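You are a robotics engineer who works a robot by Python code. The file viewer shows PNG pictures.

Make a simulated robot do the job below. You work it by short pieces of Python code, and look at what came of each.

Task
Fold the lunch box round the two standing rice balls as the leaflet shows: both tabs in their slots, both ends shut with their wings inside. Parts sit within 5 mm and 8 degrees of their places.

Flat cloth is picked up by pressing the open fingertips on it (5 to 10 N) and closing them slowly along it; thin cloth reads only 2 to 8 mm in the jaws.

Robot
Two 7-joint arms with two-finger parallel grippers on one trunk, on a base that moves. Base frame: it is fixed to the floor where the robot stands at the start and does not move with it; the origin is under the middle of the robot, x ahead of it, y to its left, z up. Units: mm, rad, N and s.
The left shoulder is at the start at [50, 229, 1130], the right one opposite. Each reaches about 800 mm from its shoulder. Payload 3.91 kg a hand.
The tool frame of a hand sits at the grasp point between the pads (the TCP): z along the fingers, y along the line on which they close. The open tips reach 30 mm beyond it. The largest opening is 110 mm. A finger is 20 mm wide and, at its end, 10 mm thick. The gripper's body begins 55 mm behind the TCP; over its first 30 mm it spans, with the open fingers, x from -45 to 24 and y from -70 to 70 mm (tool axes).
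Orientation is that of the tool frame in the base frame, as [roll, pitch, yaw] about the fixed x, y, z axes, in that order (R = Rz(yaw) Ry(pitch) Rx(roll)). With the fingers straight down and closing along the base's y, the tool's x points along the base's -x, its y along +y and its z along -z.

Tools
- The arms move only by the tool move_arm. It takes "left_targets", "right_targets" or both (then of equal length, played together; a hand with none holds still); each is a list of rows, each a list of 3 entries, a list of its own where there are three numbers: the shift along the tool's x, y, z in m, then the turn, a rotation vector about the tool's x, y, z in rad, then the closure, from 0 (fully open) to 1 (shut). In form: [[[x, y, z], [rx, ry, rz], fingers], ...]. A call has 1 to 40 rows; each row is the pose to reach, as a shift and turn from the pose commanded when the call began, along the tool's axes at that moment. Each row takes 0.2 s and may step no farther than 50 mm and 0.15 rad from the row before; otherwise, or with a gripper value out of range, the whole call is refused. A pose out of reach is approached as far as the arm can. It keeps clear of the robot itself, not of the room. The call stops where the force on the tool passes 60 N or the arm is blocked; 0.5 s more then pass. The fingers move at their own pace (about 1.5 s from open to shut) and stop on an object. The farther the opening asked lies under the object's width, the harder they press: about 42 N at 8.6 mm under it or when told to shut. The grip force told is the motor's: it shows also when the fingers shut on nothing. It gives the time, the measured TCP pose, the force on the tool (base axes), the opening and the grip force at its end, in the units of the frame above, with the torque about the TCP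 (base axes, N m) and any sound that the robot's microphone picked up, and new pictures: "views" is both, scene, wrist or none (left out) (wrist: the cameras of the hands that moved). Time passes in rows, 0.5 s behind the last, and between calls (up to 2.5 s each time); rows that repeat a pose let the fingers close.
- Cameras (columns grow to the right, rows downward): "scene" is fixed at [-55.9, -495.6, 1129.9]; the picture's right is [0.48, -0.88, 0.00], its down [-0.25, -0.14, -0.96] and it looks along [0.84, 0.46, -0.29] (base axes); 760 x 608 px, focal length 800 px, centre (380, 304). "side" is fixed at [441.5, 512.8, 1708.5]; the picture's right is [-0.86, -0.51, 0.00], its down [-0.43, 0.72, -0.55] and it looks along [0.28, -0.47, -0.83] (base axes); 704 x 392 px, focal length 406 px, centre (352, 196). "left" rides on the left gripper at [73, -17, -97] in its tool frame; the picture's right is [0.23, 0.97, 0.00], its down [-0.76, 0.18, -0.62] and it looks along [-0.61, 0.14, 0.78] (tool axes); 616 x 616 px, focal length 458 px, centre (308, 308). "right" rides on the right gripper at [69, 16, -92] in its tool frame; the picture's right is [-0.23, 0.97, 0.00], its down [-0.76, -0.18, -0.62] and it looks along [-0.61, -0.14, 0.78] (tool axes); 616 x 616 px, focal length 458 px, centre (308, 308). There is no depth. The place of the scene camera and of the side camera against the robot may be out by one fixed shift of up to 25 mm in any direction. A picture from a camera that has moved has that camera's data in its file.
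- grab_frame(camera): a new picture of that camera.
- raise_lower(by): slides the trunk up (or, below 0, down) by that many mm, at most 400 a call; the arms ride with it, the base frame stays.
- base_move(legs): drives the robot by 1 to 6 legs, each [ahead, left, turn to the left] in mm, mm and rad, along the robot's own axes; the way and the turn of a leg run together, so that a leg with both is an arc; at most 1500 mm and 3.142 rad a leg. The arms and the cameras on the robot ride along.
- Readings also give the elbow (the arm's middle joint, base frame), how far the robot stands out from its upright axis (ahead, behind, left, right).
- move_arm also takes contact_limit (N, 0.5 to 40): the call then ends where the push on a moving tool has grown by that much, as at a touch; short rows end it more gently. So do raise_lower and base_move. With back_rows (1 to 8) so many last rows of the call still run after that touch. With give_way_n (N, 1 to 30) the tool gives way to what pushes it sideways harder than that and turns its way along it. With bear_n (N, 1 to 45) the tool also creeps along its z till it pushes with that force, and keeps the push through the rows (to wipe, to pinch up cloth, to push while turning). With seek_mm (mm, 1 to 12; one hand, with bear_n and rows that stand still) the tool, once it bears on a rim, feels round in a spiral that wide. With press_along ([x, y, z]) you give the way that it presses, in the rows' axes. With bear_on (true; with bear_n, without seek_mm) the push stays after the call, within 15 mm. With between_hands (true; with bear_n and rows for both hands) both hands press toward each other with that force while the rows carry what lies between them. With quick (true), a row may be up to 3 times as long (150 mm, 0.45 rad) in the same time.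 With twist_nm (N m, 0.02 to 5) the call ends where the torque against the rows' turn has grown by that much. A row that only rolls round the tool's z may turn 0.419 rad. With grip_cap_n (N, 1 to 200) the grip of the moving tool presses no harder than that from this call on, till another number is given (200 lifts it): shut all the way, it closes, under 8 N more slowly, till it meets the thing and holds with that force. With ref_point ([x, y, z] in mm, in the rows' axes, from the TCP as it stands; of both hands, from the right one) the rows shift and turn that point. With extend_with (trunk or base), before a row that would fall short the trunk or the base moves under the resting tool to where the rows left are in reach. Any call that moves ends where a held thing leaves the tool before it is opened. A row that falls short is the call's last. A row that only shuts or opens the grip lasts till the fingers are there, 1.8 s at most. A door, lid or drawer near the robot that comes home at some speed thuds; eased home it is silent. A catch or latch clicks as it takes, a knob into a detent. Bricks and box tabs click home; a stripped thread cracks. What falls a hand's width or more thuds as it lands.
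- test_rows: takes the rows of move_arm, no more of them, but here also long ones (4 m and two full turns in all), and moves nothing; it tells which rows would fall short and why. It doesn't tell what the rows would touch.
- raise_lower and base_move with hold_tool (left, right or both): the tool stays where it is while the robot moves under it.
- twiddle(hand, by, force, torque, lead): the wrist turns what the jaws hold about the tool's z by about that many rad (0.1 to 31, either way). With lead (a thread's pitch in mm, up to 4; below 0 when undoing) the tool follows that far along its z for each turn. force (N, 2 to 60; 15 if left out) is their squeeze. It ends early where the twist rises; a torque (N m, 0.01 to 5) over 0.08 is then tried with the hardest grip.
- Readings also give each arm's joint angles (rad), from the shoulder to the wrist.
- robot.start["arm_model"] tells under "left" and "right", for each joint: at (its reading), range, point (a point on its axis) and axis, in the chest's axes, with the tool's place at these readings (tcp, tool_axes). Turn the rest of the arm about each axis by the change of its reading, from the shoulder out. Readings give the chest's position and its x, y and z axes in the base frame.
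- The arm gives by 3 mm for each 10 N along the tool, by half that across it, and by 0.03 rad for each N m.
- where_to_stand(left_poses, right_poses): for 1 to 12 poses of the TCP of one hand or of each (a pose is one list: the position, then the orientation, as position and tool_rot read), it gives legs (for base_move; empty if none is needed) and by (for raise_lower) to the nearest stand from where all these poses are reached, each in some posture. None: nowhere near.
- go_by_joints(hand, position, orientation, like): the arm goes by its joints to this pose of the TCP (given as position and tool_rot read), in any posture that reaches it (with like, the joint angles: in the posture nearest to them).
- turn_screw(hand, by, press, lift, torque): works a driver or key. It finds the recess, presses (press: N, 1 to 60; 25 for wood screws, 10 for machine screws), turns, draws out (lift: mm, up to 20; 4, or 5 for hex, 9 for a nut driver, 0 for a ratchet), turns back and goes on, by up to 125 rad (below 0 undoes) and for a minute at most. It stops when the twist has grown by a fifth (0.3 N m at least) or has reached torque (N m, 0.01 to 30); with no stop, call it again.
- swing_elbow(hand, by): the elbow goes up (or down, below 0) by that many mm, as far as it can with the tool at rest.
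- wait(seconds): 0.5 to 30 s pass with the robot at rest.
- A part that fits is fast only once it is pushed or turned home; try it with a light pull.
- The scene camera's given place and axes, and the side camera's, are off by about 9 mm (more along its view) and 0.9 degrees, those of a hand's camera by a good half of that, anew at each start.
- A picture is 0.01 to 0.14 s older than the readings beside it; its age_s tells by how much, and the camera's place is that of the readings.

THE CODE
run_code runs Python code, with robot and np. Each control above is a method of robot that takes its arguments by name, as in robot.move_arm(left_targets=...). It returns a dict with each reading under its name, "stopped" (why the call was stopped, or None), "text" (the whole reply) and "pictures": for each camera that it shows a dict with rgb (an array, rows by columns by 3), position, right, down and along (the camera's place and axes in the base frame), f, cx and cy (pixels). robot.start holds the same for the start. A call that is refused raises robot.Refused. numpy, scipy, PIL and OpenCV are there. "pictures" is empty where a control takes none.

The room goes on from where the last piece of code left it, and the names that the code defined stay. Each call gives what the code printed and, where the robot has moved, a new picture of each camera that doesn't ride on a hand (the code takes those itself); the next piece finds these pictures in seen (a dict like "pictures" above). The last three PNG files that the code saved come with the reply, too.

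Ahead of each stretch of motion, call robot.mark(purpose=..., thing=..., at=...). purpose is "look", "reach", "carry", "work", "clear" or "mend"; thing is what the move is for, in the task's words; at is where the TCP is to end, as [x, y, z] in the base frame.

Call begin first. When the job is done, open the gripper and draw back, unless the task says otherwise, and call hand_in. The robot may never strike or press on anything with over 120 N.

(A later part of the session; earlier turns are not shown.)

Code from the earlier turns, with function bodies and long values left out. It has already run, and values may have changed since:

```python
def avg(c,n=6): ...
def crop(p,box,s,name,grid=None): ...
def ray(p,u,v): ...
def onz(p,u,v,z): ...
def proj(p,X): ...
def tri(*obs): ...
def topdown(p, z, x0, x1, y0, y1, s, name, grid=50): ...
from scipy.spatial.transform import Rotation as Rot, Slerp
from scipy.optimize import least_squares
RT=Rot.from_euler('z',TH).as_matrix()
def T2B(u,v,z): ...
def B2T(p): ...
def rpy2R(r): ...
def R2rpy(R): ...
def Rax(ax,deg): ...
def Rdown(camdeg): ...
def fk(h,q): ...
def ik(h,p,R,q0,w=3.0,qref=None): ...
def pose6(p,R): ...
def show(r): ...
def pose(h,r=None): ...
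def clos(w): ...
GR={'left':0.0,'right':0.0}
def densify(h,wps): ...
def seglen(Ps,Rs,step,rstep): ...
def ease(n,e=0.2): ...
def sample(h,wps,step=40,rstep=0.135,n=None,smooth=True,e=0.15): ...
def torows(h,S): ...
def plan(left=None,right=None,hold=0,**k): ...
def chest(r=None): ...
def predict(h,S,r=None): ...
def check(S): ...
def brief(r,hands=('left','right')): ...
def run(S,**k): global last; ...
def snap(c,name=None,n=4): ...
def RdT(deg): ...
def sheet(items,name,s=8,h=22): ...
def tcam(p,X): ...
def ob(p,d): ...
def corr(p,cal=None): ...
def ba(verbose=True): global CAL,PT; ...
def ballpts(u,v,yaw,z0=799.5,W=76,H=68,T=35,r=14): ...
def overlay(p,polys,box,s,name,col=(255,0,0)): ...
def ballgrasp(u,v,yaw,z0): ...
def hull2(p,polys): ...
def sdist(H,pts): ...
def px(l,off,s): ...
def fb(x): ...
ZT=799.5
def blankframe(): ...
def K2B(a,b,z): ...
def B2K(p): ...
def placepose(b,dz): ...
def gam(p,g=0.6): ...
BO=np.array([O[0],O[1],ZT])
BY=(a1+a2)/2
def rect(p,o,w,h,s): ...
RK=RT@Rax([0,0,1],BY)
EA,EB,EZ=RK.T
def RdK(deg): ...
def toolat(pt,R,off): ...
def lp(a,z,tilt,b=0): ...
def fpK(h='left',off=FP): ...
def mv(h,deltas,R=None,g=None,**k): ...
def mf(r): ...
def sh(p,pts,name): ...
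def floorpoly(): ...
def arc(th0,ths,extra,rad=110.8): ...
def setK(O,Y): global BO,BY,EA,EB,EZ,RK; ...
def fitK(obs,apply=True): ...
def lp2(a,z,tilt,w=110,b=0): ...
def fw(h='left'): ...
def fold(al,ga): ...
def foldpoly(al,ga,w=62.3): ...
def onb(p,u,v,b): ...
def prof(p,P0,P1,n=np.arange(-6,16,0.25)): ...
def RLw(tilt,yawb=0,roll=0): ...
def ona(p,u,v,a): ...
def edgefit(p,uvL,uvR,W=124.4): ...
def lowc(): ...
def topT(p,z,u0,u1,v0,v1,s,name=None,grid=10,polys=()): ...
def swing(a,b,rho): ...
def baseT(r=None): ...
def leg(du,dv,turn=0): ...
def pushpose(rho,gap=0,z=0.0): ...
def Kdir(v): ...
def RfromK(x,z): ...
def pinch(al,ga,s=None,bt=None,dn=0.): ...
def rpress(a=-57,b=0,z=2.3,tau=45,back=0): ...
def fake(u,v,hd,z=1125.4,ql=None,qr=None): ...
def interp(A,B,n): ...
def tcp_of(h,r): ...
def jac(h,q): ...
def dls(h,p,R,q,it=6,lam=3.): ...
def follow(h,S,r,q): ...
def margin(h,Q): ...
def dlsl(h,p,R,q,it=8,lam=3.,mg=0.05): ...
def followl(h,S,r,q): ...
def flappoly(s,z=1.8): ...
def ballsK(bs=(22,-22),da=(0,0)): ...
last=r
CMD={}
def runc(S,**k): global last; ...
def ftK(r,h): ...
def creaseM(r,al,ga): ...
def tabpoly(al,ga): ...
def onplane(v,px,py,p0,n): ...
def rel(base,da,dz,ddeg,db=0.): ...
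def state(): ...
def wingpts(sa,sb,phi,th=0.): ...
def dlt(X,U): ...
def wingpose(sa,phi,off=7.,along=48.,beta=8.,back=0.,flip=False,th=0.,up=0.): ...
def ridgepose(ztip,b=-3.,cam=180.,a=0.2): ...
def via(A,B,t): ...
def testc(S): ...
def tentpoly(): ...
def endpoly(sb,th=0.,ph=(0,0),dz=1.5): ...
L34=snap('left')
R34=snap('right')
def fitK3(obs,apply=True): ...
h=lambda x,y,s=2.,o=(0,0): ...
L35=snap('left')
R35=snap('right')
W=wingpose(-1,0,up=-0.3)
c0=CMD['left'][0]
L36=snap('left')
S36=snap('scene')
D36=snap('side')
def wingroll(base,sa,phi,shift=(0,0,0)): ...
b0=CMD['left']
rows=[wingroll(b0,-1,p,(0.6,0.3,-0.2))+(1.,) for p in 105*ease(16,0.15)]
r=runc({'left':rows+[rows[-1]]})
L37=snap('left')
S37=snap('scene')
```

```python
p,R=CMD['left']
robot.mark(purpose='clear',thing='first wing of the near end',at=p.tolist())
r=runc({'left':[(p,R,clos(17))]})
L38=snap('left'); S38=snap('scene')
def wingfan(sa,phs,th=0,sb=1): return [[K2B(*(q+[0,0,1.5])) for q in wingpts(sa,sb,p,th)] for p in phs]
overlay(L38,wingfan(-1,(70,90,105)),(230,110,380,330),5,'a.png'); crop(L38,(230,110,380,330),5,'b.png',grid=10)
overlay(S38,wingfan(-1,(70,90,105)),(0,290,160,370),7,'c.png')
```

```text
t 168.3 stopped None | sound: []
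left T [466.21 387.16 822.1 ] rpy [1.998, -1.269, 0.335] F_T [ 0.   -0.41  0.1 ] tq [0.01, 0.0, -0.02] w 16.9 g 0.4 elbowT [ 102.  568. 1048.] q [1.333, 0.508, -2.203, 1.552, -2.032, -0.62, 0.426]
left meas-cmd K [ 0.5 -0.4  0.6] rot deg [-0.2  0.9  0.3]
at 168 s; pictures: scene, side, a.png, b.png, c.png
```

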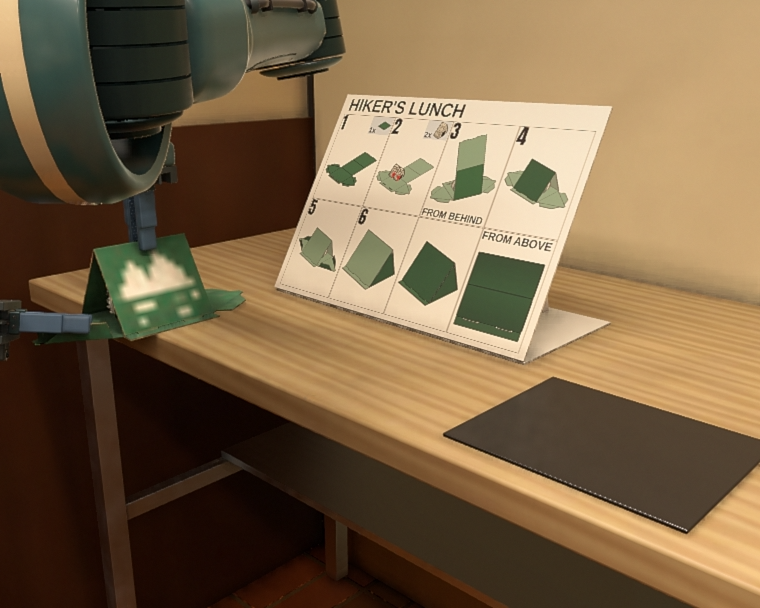

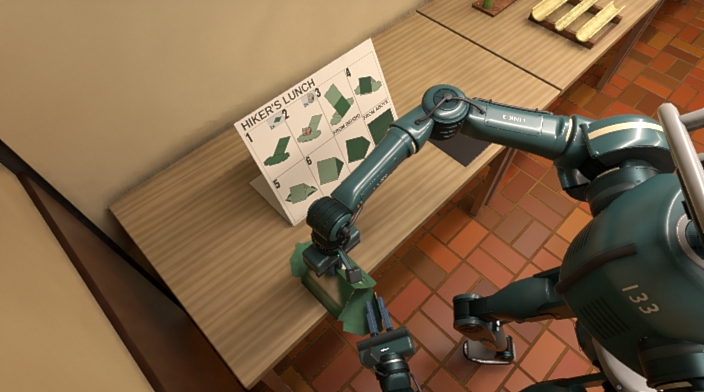

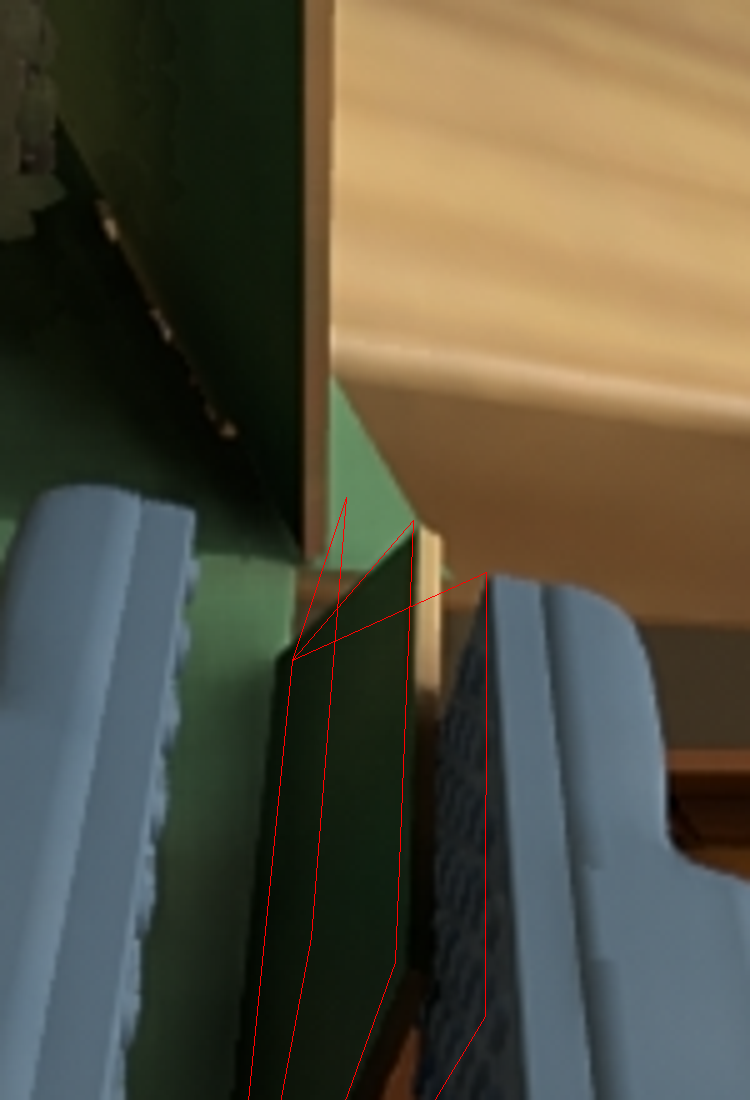

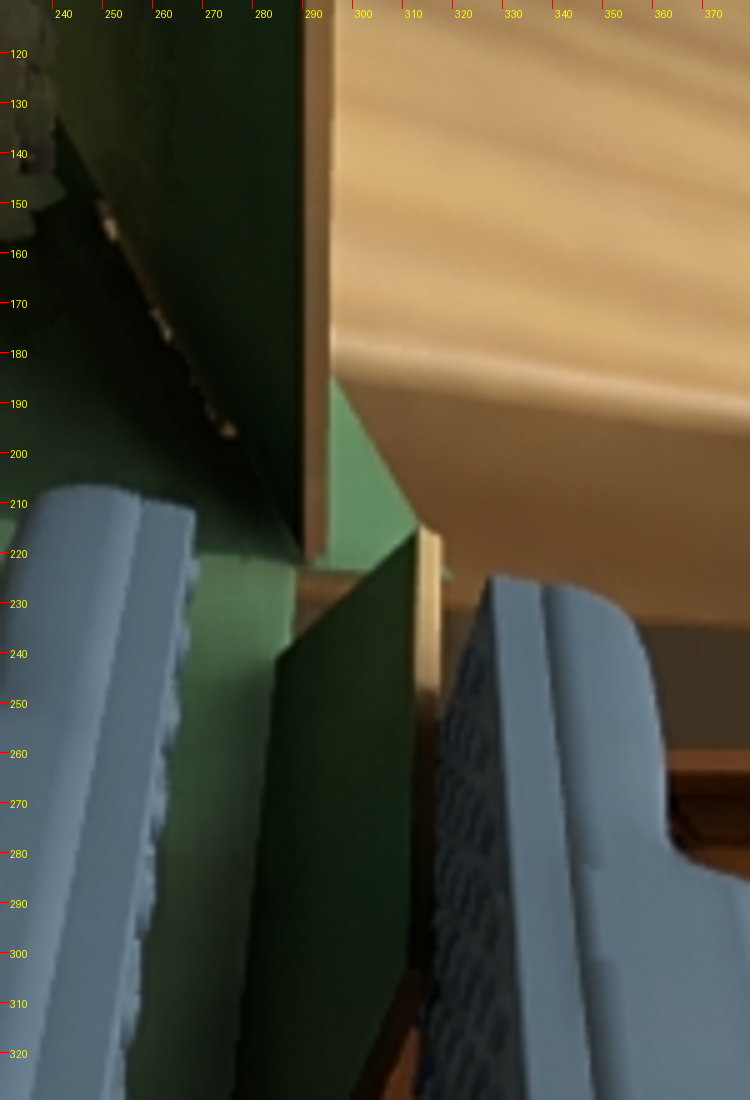

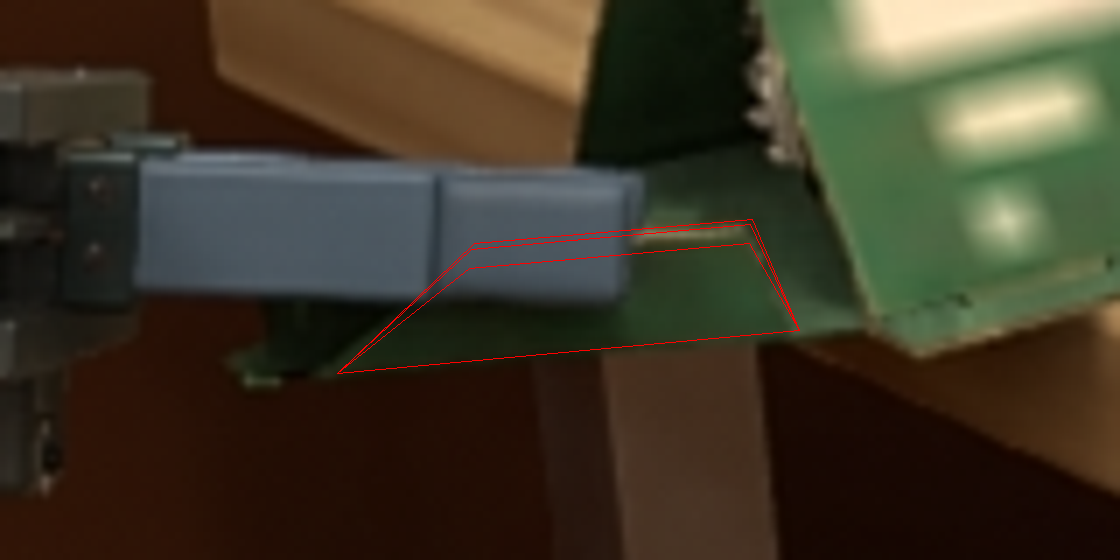

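```python
def samplec(h,wps,**k):
    "like sample, but from my record of the commanded pose"
    global last
    keep=last; p,R=CMD[h]; last=dict(last); last[h+'_position']=p.tolist(); last[h+'_tool_rot']=Rot.from_matrix(R).as_euler('xyz').tolist()
    try: return sample(h,wps,**k)
    finally: last=keep
def tips(s): return [B2K(p+R@np.array([0,0,30])).round().astype(int).tolist() for p,R,g in s]
def towing2():
    p,R=CMD['left']; pre2=wingpose(1,0,back=48); W=wingpose(1,0,up=-0.3)
    w1=(p-R[:,2]*42+EZ*5,R,clos(17)); Rm=via(w1,pre2,0.55)[1]
    s=samplec('left',[w1,(toolat(K2B(16,160,24),Rm,[0,0,30]),Rm,clos(18)),(pre2[0],pre2[1],clos(18))],step=28,rstep=0.14,e=0.1)
    s+=[(pre2[0]+(W[0]-pre2[0])*t,W[1],clos(w)) for t,w in((0.25,17),(0.6,14),(0.88,11),(1,8))]+[(W[0],W[1],1.0)]
    return s
s=towing2(); print(tips(s)); testc({'left':s})
```

```text
[[-23, 104, 22], [-10, 125, 29], [-5, 134, 30], [-1, 142, 30], [3, 148, 30], [7, 153, 29], [11, 157, 28], [14, 159, 26], [16, 160, 24], [19, 160, 21], [22, 158, 18], [25, 156, 14], [28, 153, 9], [31, 149, 4], [33, 147, 2], [37, 136, 1], [43, 120, 1], [48, 108, 1], [51, 102, 1], [51, 102, 1]]
test: every row is in reach [20]
at 168 s; pictures: scene, side
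```

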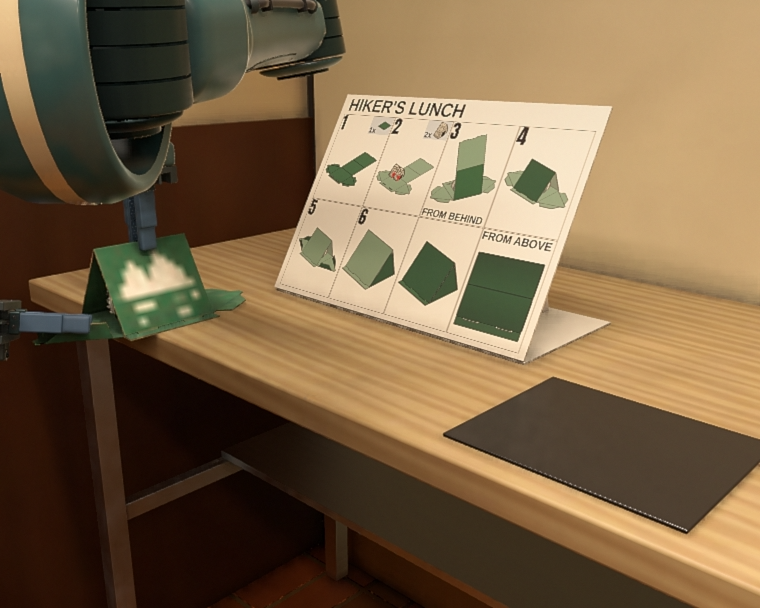

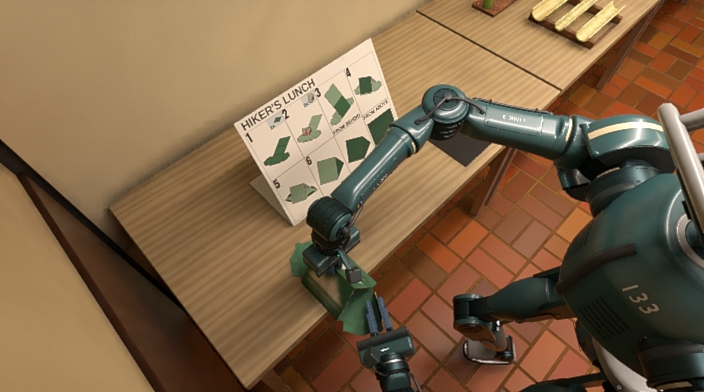

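```python
def polypts(P,step=1.5):
    P=np.array(P); out=[]
    for i in range(1,len(P)-1):
        A,B,C=P[0],P[i],P[i+1]; n=int(max(np.linalg.norm(B-A),np.linalg.norm(C-A),np.linalg.norm(C-B))/step)+1
        u,v=np.meshgrid(np.linspace(0,1,n+1),np.linspace(0,1,n+1)); m=u+v<=1+1e-9; out.append(A+u[m,None]*(B-A)+v[m,None]*(C-A))
    return np.vstack(out)
def boxes(w):
    B=[]
    for s_ in(1,-1):
        for z0,z1,t,hx in((5,30,10.5,10),(-15,5,15,10.5),(-38,-15,19,10.5),(-55,-38,22,13)):
            y=sorted([s_*w/2,s_*(w/2+t)]); B.append((np.array([-hx,y[0],z0]),np.array([hx,y[1],z1])))
    B.append((np.array([-45,-70,-85]),np.array([24,70,-55]))); B.append((np.array([-70,-35,-130]),np.array([103,35,-84])))
    return B
def clear(p,R,w,X):
    Y=(X-p)@R; best=1e9
    for lo,hi in boxes(w):
        d=np.maximum(lo-Y,Y-hi); dd=np.linalg.norm(np.maximum(d,0),axis=1)+np.minimum(d.max(1),0); best=min(best,dd.min())
    return best-0.85
def cardpts(th=0,ph=(0,0),parts=None):
    E=endpoly(1,th,ph); T=tentpoly(); F=[[K2B(-69.9,62.5,1.5),K2B(56.4,62.5,1.5),K2B(56.4,-62.5,1.5),K2B(-69.9,-62.5,1.5)]]
    return {'flap':polypts(E[0]),'w-':polypts(E[1],1),'w+':polypts(E[2],1),'tent':np.vstack([polypts(t,2) for t in T+F])}
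def clearpath(s,C,sub=2):
    for k,X in C.items(): print(k,[round(clear(p,R,110*(1-g),X)) for p,R,g in s])
clearpath(s,cardpts(0,(86,0)))
```

```text
flap [6, 12, 12, 11, 11, 12, 14, 15, 15, 14, 14, 13, 13, 15, 15, 14, 11, 9, 7, 6]
w- [1, 10, 17, 21, 24, 28, 31, 33, 33, 33, 33, 33, 33, 34, 35, 35, 34, 34, 29, 29]
w+ [9, 14, 12, 11, 12, 15, 18, 21, 21, 21, 20, 18, 15, 13, 13, 8, 6, 4, 3, -1]
tent [35, 57, 64, 72, 79, 85, 90, 93, 94, 94, 93, 91, 87, 83, 80, 69, 54, 41, 36, 35]
at 168 s; pictures: none, as the robot has not moved
```

```python
robot.mark(purpose='reach',thing='second wing of the near end',at=s[-1][0].tolist())
r=runc({'left':s})
L39=snap('left'); S39=snap('scene'); D39=snap('side')
overlay(L39,tentpoly()+endpoly(1,0,(86,0)),(100,50,616,450),2,'a.png')
overlay(S39,endpoly(1,0,(86,0)),(0,270,160,390),7,'b.png')
overlay(D39,endpoly(1,0,(86,0)),(310,270,410,370),9,'c.png')
```

```text
t 173.2 stopped None | sound: []
left T [454.17 442.92 799.4 ] rpy [1.57, -0.001, 1.682] F_T [ 0.17 -0.27  2.  ] tq [-0.05, -0.04, 0.01] w 1.2 g 42.5 elbowT [ 48. 522. 929.] q [0.775, 0.529, -1.703, 1.682, -1.049, -1.03, 0.459]
left meas-cmd K [ 0.5 -0.7 -1.3] rot deg [-0.  -0.1  0.1]
at 173 s; pictures: scene, side, a.png, b.png, c.png
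```

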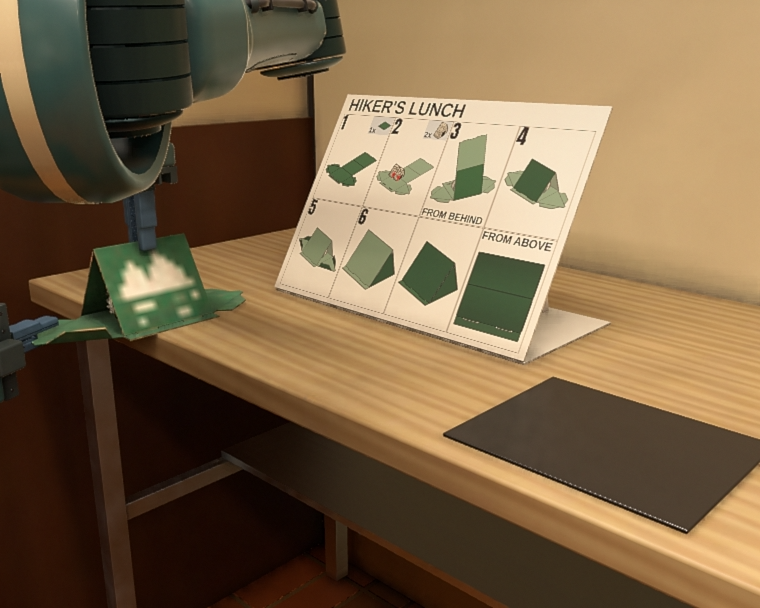

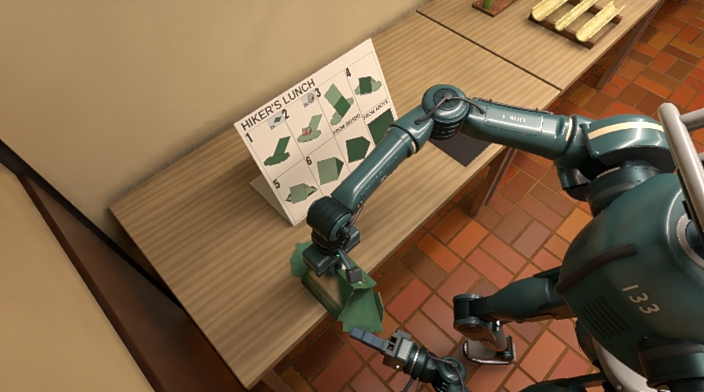

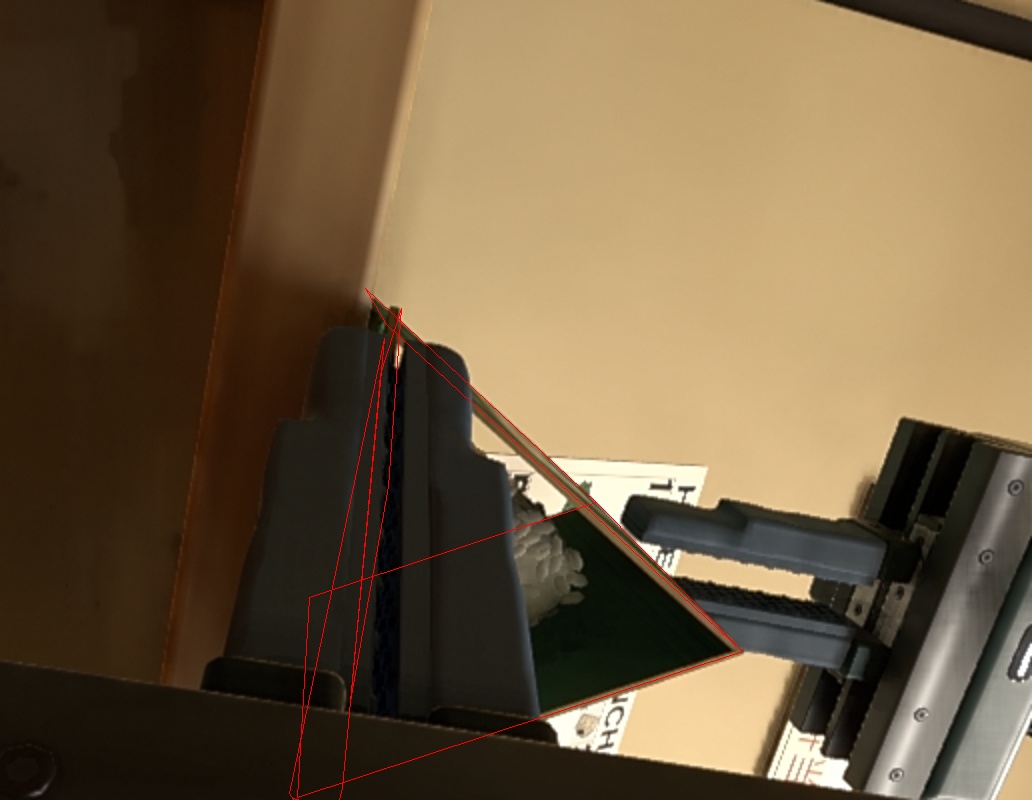

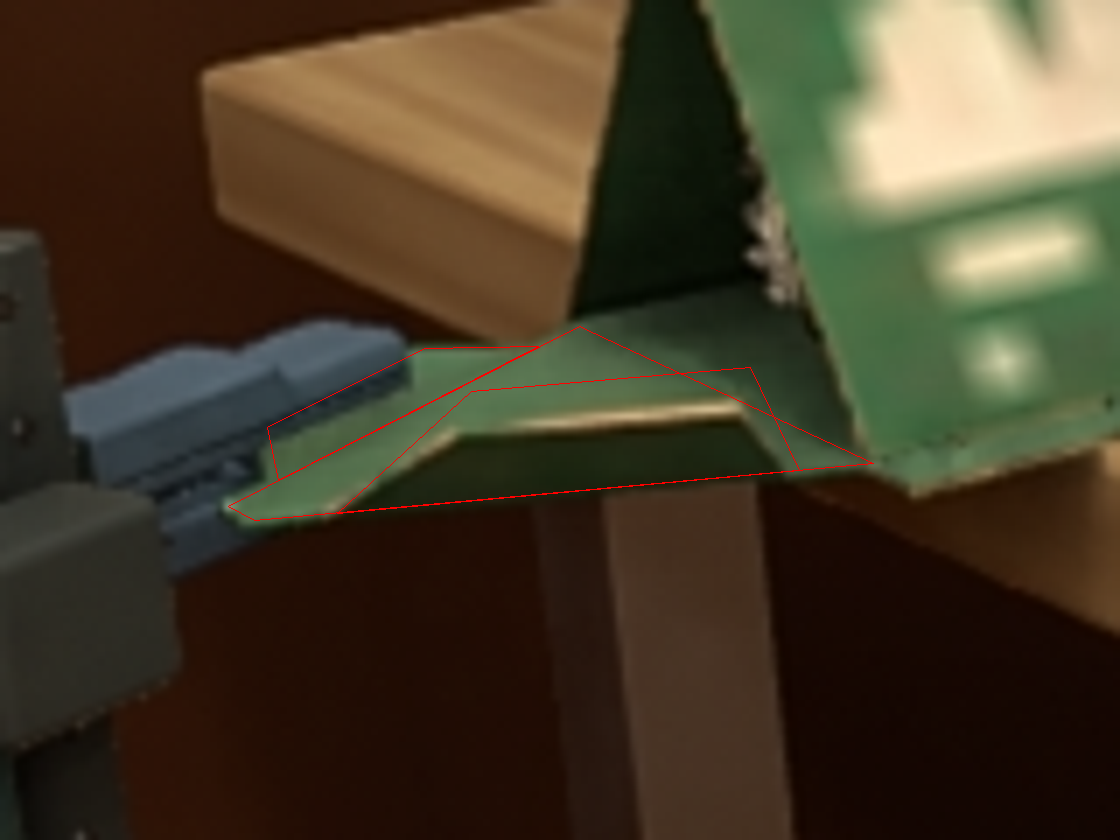

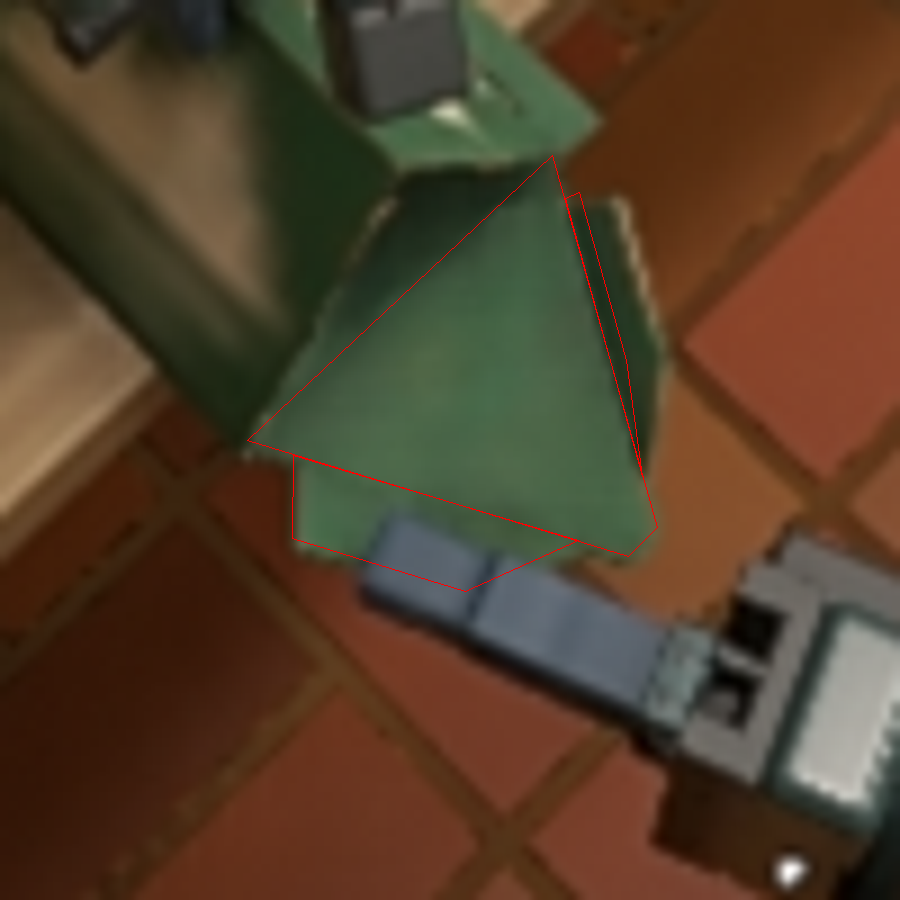

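```python
b0=CMD['left']; rows=[]
for t in ease(16,0.15):
    p,R=wingroll(b0,1,105*t,(-0.2,0.6,-0.3)); rows.append((p+EZ*1.6*t,R,1.))
robot.mark(purpose='work',thing='second wing of the near end (fold up)',at=rows[-1][0].tolist())
r=runc({'left':rows+[rows[-1]]*2}); print(mf(r), np.array(r['left_torque'])@RK)
L40=snap('left'); S40=snap('scene')
overlay(L40,tentpoly()+endpoly(1,0,(55,105)),(0,0,616,450),2,'a.png')
overlay(S40,endpoly(1,0,(55,105))+wingfan(-1,(45,65)),(0,270,160,390),7,'b.png')
```

```text
t 176.9 stopped None | sound: []
left T [466.29 420.03 821.3 ] rpy [-2.074, -1.268, -0.798] F_T [-0.06  1.84 -2.4 ] tq [-0.03, 0.14, 0.01] w 1.2 g 41.8 elbowT [140. 530. 990.] q [1.131, 0.323, -2.051, 1.785, -0.503, -1.445, -1.396]
left meas-cmd K [ 0.7 -0.1 -1.2] rot deg [0.5 0.1 0.1]
{'left': array([ 1.44,  0.79, -1.09]), 'right': array([-0.93,  0.86,  7.51])} [0.13 0.07 0.01]
at 177 s; pictures: scene, side, a.png, b.png
```

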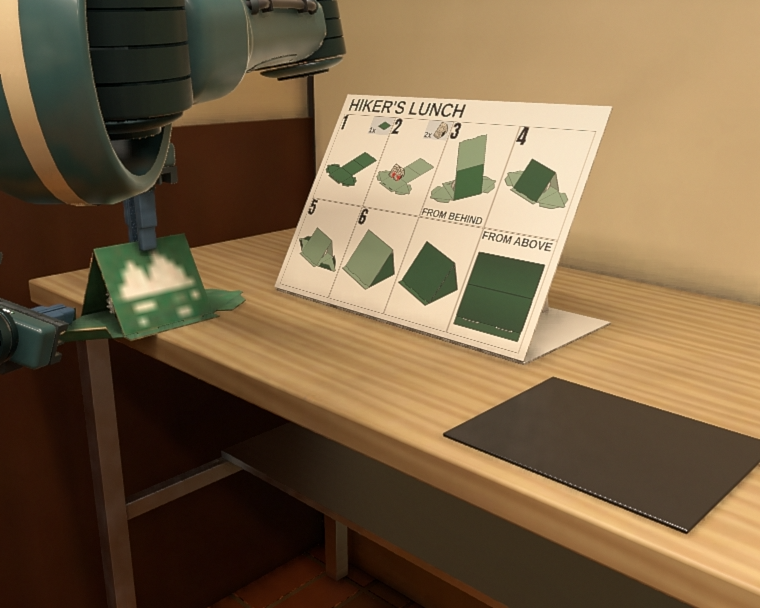

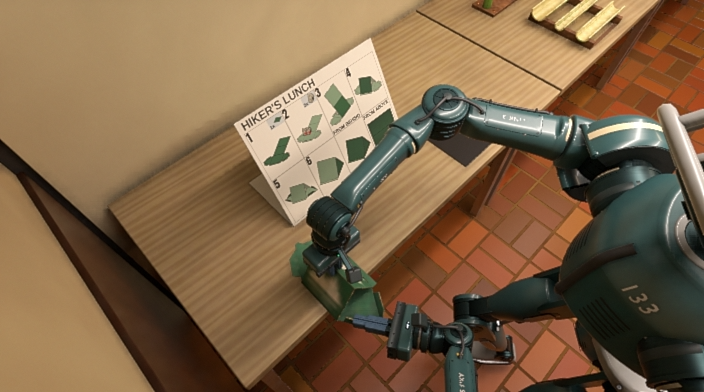

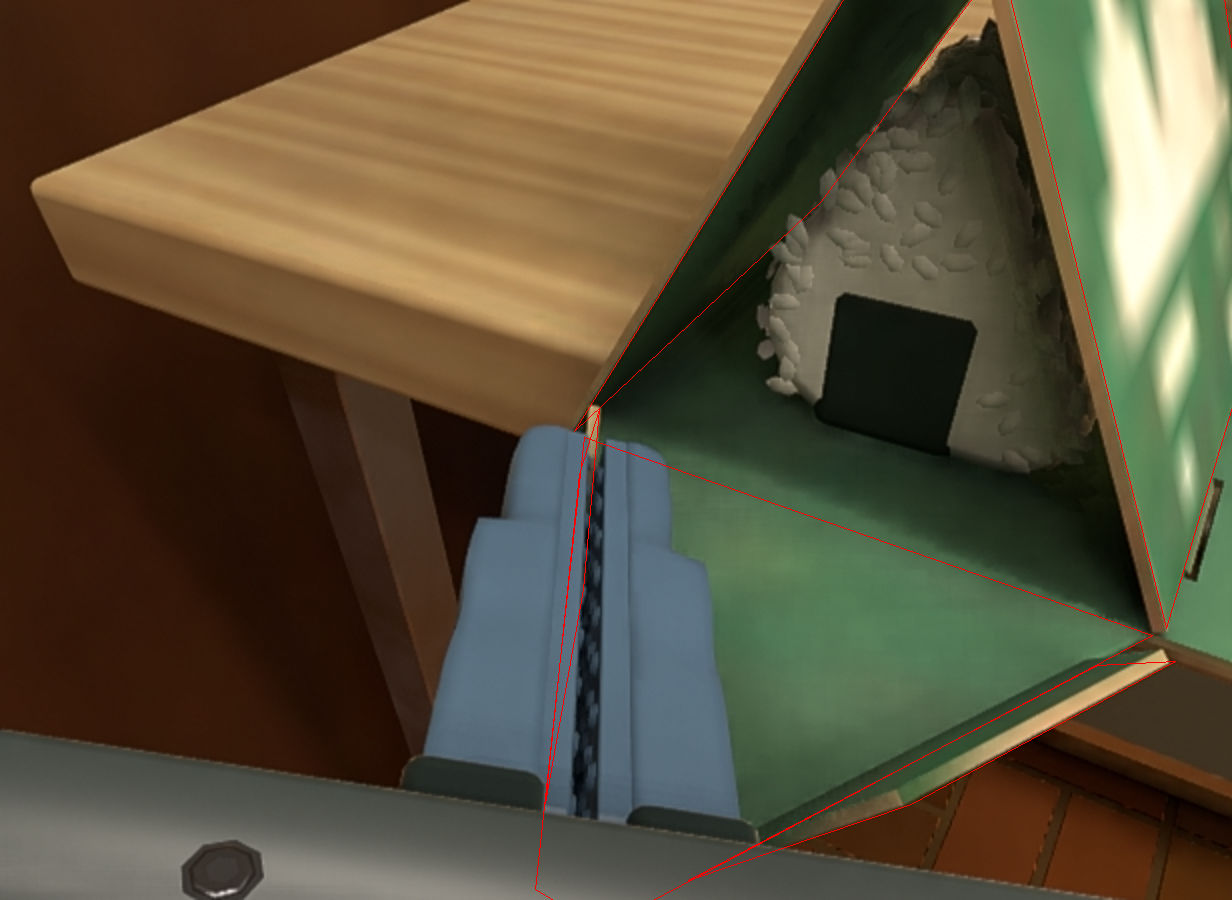

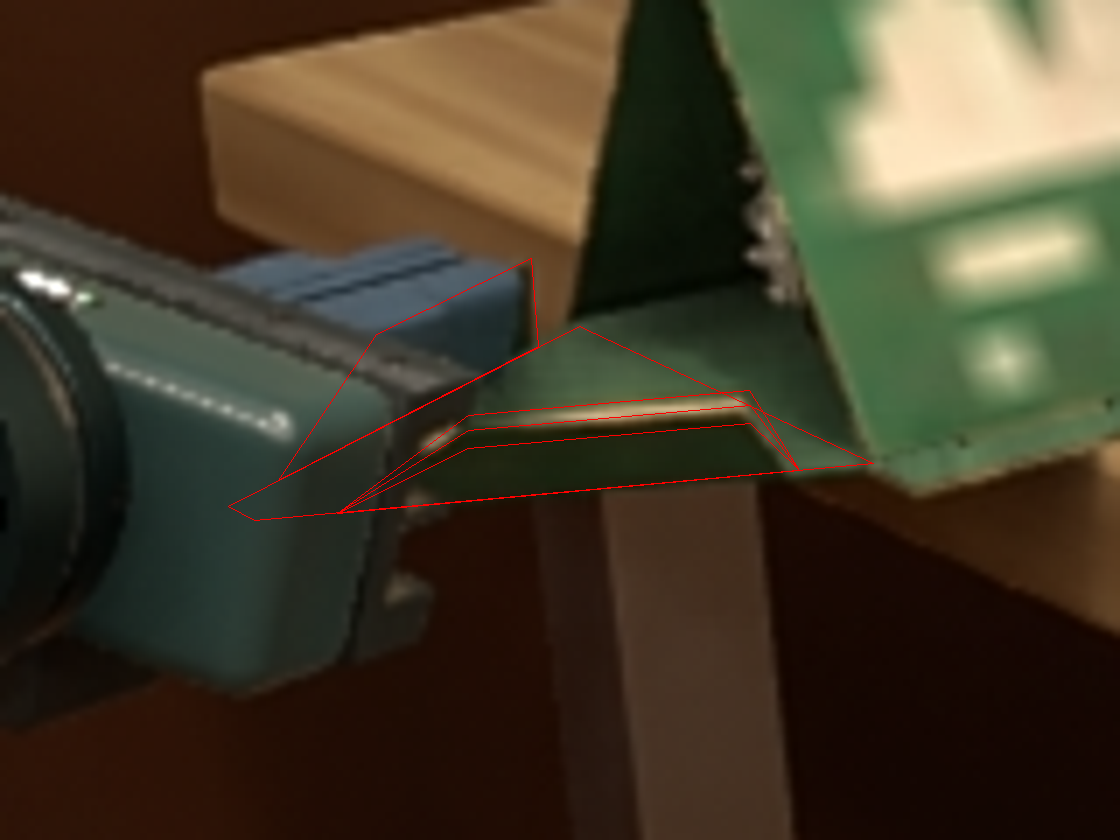

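```python
PSI=-14.
def sq(th,rc=48.,wc=13.,psi=None,da=0.,db=0.,dz=0.):
    "left hand astride both wings; the tips' lower corners at (rc,wc) of the flap raised by th"
    psi=PSI if psi is None else psi; t=np.radians(th); s_=np.radians(psi)
    R=RfromK([0,-np.sin(s_),np.cos(s_)],[0,-np.cos(s_),-np.sin(s_)])
    c=K2B(da,63+db+rc*np.cos(t)-wc*np.sin(t),1.5+dz+rc*np.sin(t)+wc*np.cos(t)); return toolat(c,R,[-10,0,30]),R
def tosq():
    p,R=CMD['left']; T=sq(0,wc=11)
    w1=(p-R[:,2]*22+EZ*9,R,clos(34)); Rm=via(w1,T,0.7)[1]
    w2=(toolat(K2B(3,128,34),Rm,[0,0,30]),Rm,clos(82))
    s=[(p,R,clos(16))]; GR['left']=clos(16)
    s+=samplec('left',[w1,w2,(T[0],T[1],clos(90))],step=14,rstep=0.11,e=0.15); GR['left']=1.
    return s
s=tosq(); print(tips(s),[round(110*(1-g)) for p,R,g in s]); clearpath(s,cardpts(0,(57,57))); clearpath(s[:4],cardpts(0,(57,85)))
seq=s+[sq(t)+(clos(41),) for t in range(0,66,8)]
testc({'left':seq})
for t in (0,20,36,50,62,66): print(t,{k:round(clear(*sq(t),41.7,X),1) for k,X in cardpts(t,(113,113)).items()})
```

```text
[[32, 92, 19], [28, 97, 23], [22, 107, 30], [18, 113, 32], [14, 119, 33], [10, 123, 33], [7, 126, 34], [4, 128, 34], [2, 126, 32], [0, 118, 26], [0, 113, 22]] [16, 21, 30, 40, 49, 59, 69, 78, 84, 88, 90]
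flap [2, 6, 12, 13, 14, 15, 18, 22, 24, 21, 19]
w- [1, 2, 5, 3, 2, 0, 0, 3, 5, 6, 6]
w+ [-5, -1, 6, 9, 13, 16, 18, 18, 15, 8, 6]
tent [22, 27, 36, 41, 43, 46, 51, 54, 56, 51, 48]
flap [2, 6, 12, 13]
w- [1, 2, 5, 3]
w+ [1, 4, 10, 15]
tent [22, 27, 36, 41]
test: every row is in reach [20]
0 {'flap': np.float64(8.7), 'w-': np.float64(0.0), 'w+': np.float64(0.0), 'tent': np.float64(49.4)}
20 {'flap': np.float64(3.2), 'w-': np.float64(0.0), 'w+': np.float64(0.0), 'tent': np.float64(41.1)}
36 {'flap': np.float64(0.0), 'w-': np.float64(-0.1), 'w+': np.float64(-0.1), 'tent': np.float64(31.1)}
50 {'flap': np.float64(-1.8), 'w-': np.float64(-1.7), 'w+': np.float64(-1.7), 'tent': np.float64(20.7)}
62 {'flap': np.float64(-2.7), 'w-': np.float64(-2.9), 'w+': np.float64(-2.9), 'tent': np.float64(10.9)}
66 {'flap': np.float64(-3.3), 'w-': np.float64(-3.1), 'w+': np.float64(-3.1), 'tent': np.float64(7.5)}
at 177 s; pictures: scene, side
```

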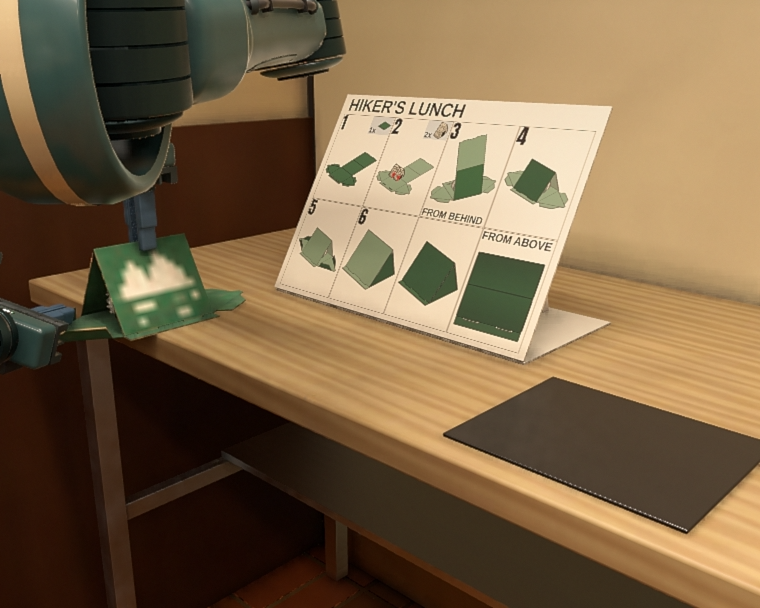

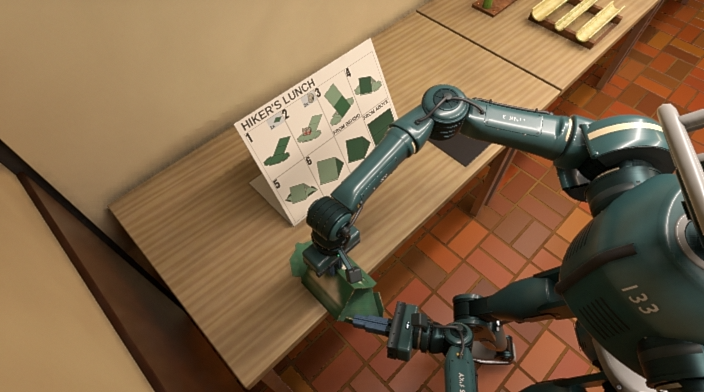

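```python
def tosq():
    p,R=CMD['left']; T=sq(0,wc=11)
    w1=(p-R[:,2]*20+EZ*16,R,clos(34)); Rm=via(w1,T,0.75)[1]
    w2=(toolat(K2B(2,124,42),Rm,[0,0,30]),Rm,clos(90))
    s=[(p,R,clos(15))]; GR['left']=clos(15)
    s+=samplec('left',[w1,w2,(T[0],T[1],clos(90))],step=13,rstep=0.11,e=0.15); GR['left']=1.
    return [(p_,R_,clos(min(90,15+12*i))) for i,(p_,R_,g) in enumerate(s)]
s=tosq(); print(tips(s),[round(110*(1-g)) for p,R,g in s]); C=cardpts(0,(57,57)); clearpath(s,C)
clearpath([(p_,R_,s[max(0,i-2)][2]) for i,(p_,R_,g) in enumerate(s)],C)
```

```text
[[32, 92, 19], [30, 96, 24], [25, 103, 34], [21, 109, 38], [17, 113, 39], [13, 117, 40], [9, 120, 41], [6, 123, 42], [3, 124, 42], [1, 122, 39], [0, 117, 28], [0, 113, 22]] [15, 27, 39, 51, 63, 75, 87, 90, 90, 90, 90, 90]
flap [2, 6, 14, 17, 18, 20, 23, 27, 31, 31, 23, 19]
w- [1, 0, 3, 4, 3, 4, 6, 9, 12, 11, 6, 6]
w+ [-5, 0, 12, 20, 23, 26, 28, 27, 23, 17, 8, 6]
tent [22, 25, 32, 33, 32, 35, 41, 47, 52, 53, 50, 48]
flap [2, 8, 17, 20, 21, 22, 23, 26, 31, 31, 23, 19]
w- [1, 5, 12, 13, 9, 7, 7, 9, 11, 11, 6, 6]
w+ [-5, -1, 9, 13, 15, 17, 20, 21, 22, 17, 8, 6]
tent [22, 28, 36, 42, 40, 41, 44, 48, 52, 53, 50, 48]
at 177 s; pictures: none, as the robot has not moved
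```

```python
ws=[11,16,28,41,54,67,80,90,90,90,90,90]
s=[(p_,R_,clos(w)) for (p_,R_,g),w in zip(s,ws)]
robot.mark(purpose='reach',thing='both wings of the near end',at=s[-1][0].tolist())
r=runc({'left':s})
L41=snap('left'); S41=snap('scene')
overlay(L41,tentpoly()+endpoly(1,0,(57,57)),(0,0,616,450),2,'a.png')
overlay(S41,endpoly(1,0,(57,57)),(0,270,160,390),7,'b.png')
```

```text
t 180.5 stopped None | sound: []
left T [440.55 402.53 813.1 ] rpy [0.003, -1.329, 2.861] F_T [ 0.32 -0.43  0.3 ] tq [-0.01, -0.02, 0.02] w 89.6 g 0.0 elbowT [ 95. 546. 984.] q [1.08, 0.459, -2.208, 1.588, -1.408, -1.22, -0.569]
left meas-cmd K [-0.7 -0.2 -1.3] rot deg [ 0.1  0.  -0.3]
at 180 s; pictures: scene, side, a.png, b.png
```

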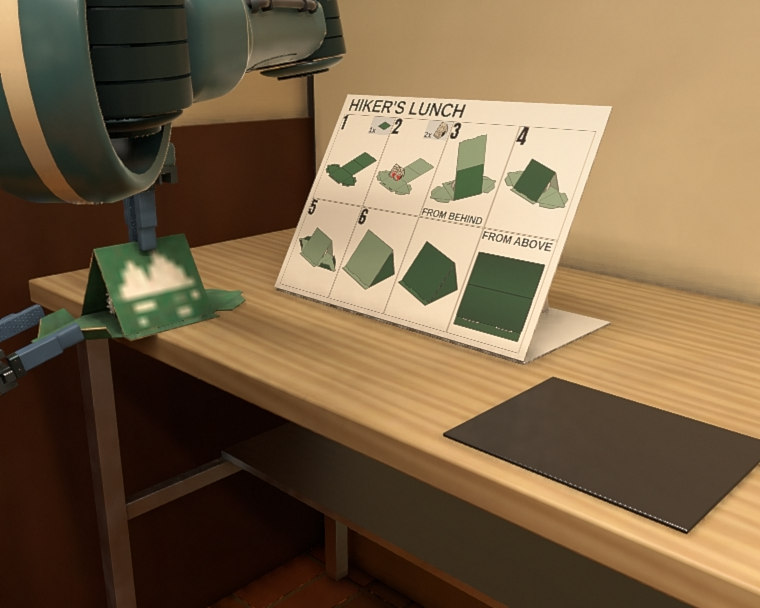

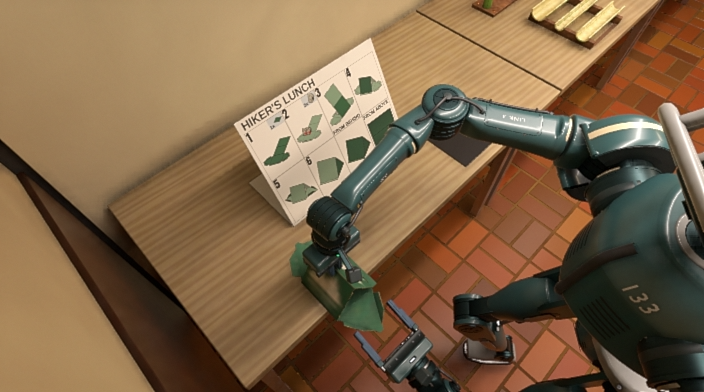

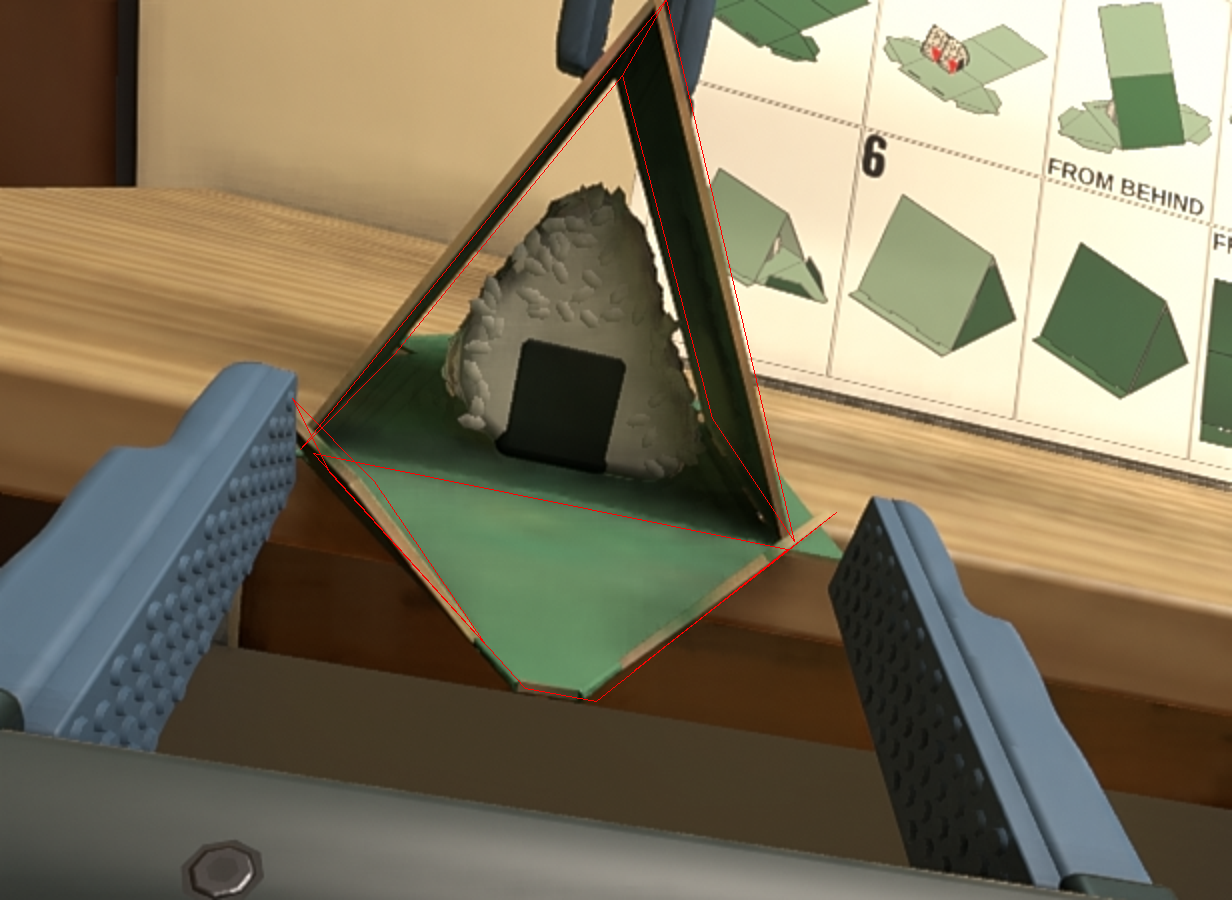

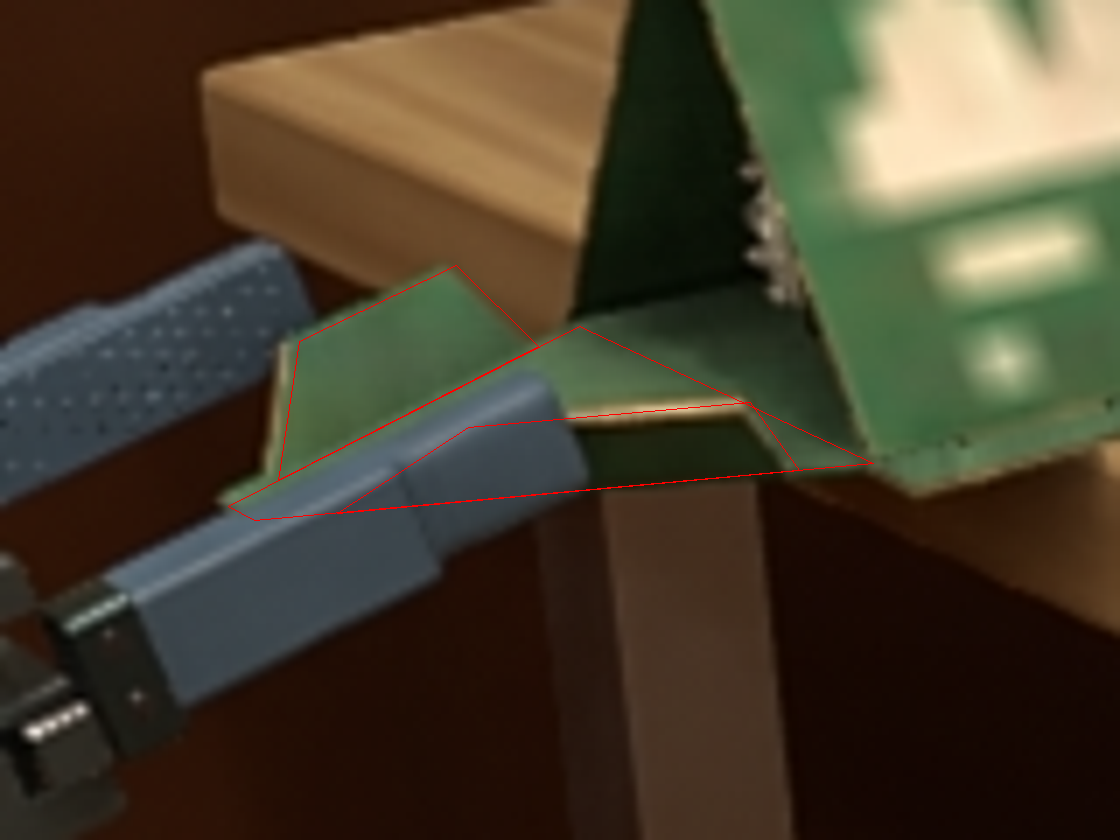

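```python
p,R=pose('left'); c=corr(L41); w=last['left_width']
for P in [(10,-w/2,30),(10,w/2,30),(-10,w/2,30)]: print(P,(proj(c,(p+R@np.array(P))[None])[0]+0.5)*2)
crop(L41,(120,160,470,370),3.6,'a.png',grid=10)
x=fitK3([(L41,(5,148,2.3),h(517,682)),(L41,(-5,148,2.3),h(585,692)),(L41,(0.2,62.3,98.5),h(660,5)),(L41,(-69.9,62.7,2.3),h(842,558)),(L41,(-54.7,62.3,3),h(786,538))],apply=False)
print('shift in K',(RK.T@(T2B(x[0],x[1],ZT)-K2B(0,0,0))), x[2]-BY)
for uv in [(517,682),(585,692)]: print(B2K(onz(c,*h(*uv),ZT+2.3)))
```

```text
(10, -44.8, 30) [312.71 373.45]
(10, 44.8, 30) [868.34 493.23]
(-10, 44.8, 30) [823.63 588.08]
box [584.48 402.11  89.  ] res mm [ 0.  -0.7  0.4 -0.4 -0.5 -1.8  1.1 -0.6 -0.   0.4]
shift in K [ 1.59 -1.57  0.  ] 0.08416251410716313
[  6.32 147.93   2.3 ]
[ -3.22 147.46   2.3 ]
at 180 s; pictures: a.png
```

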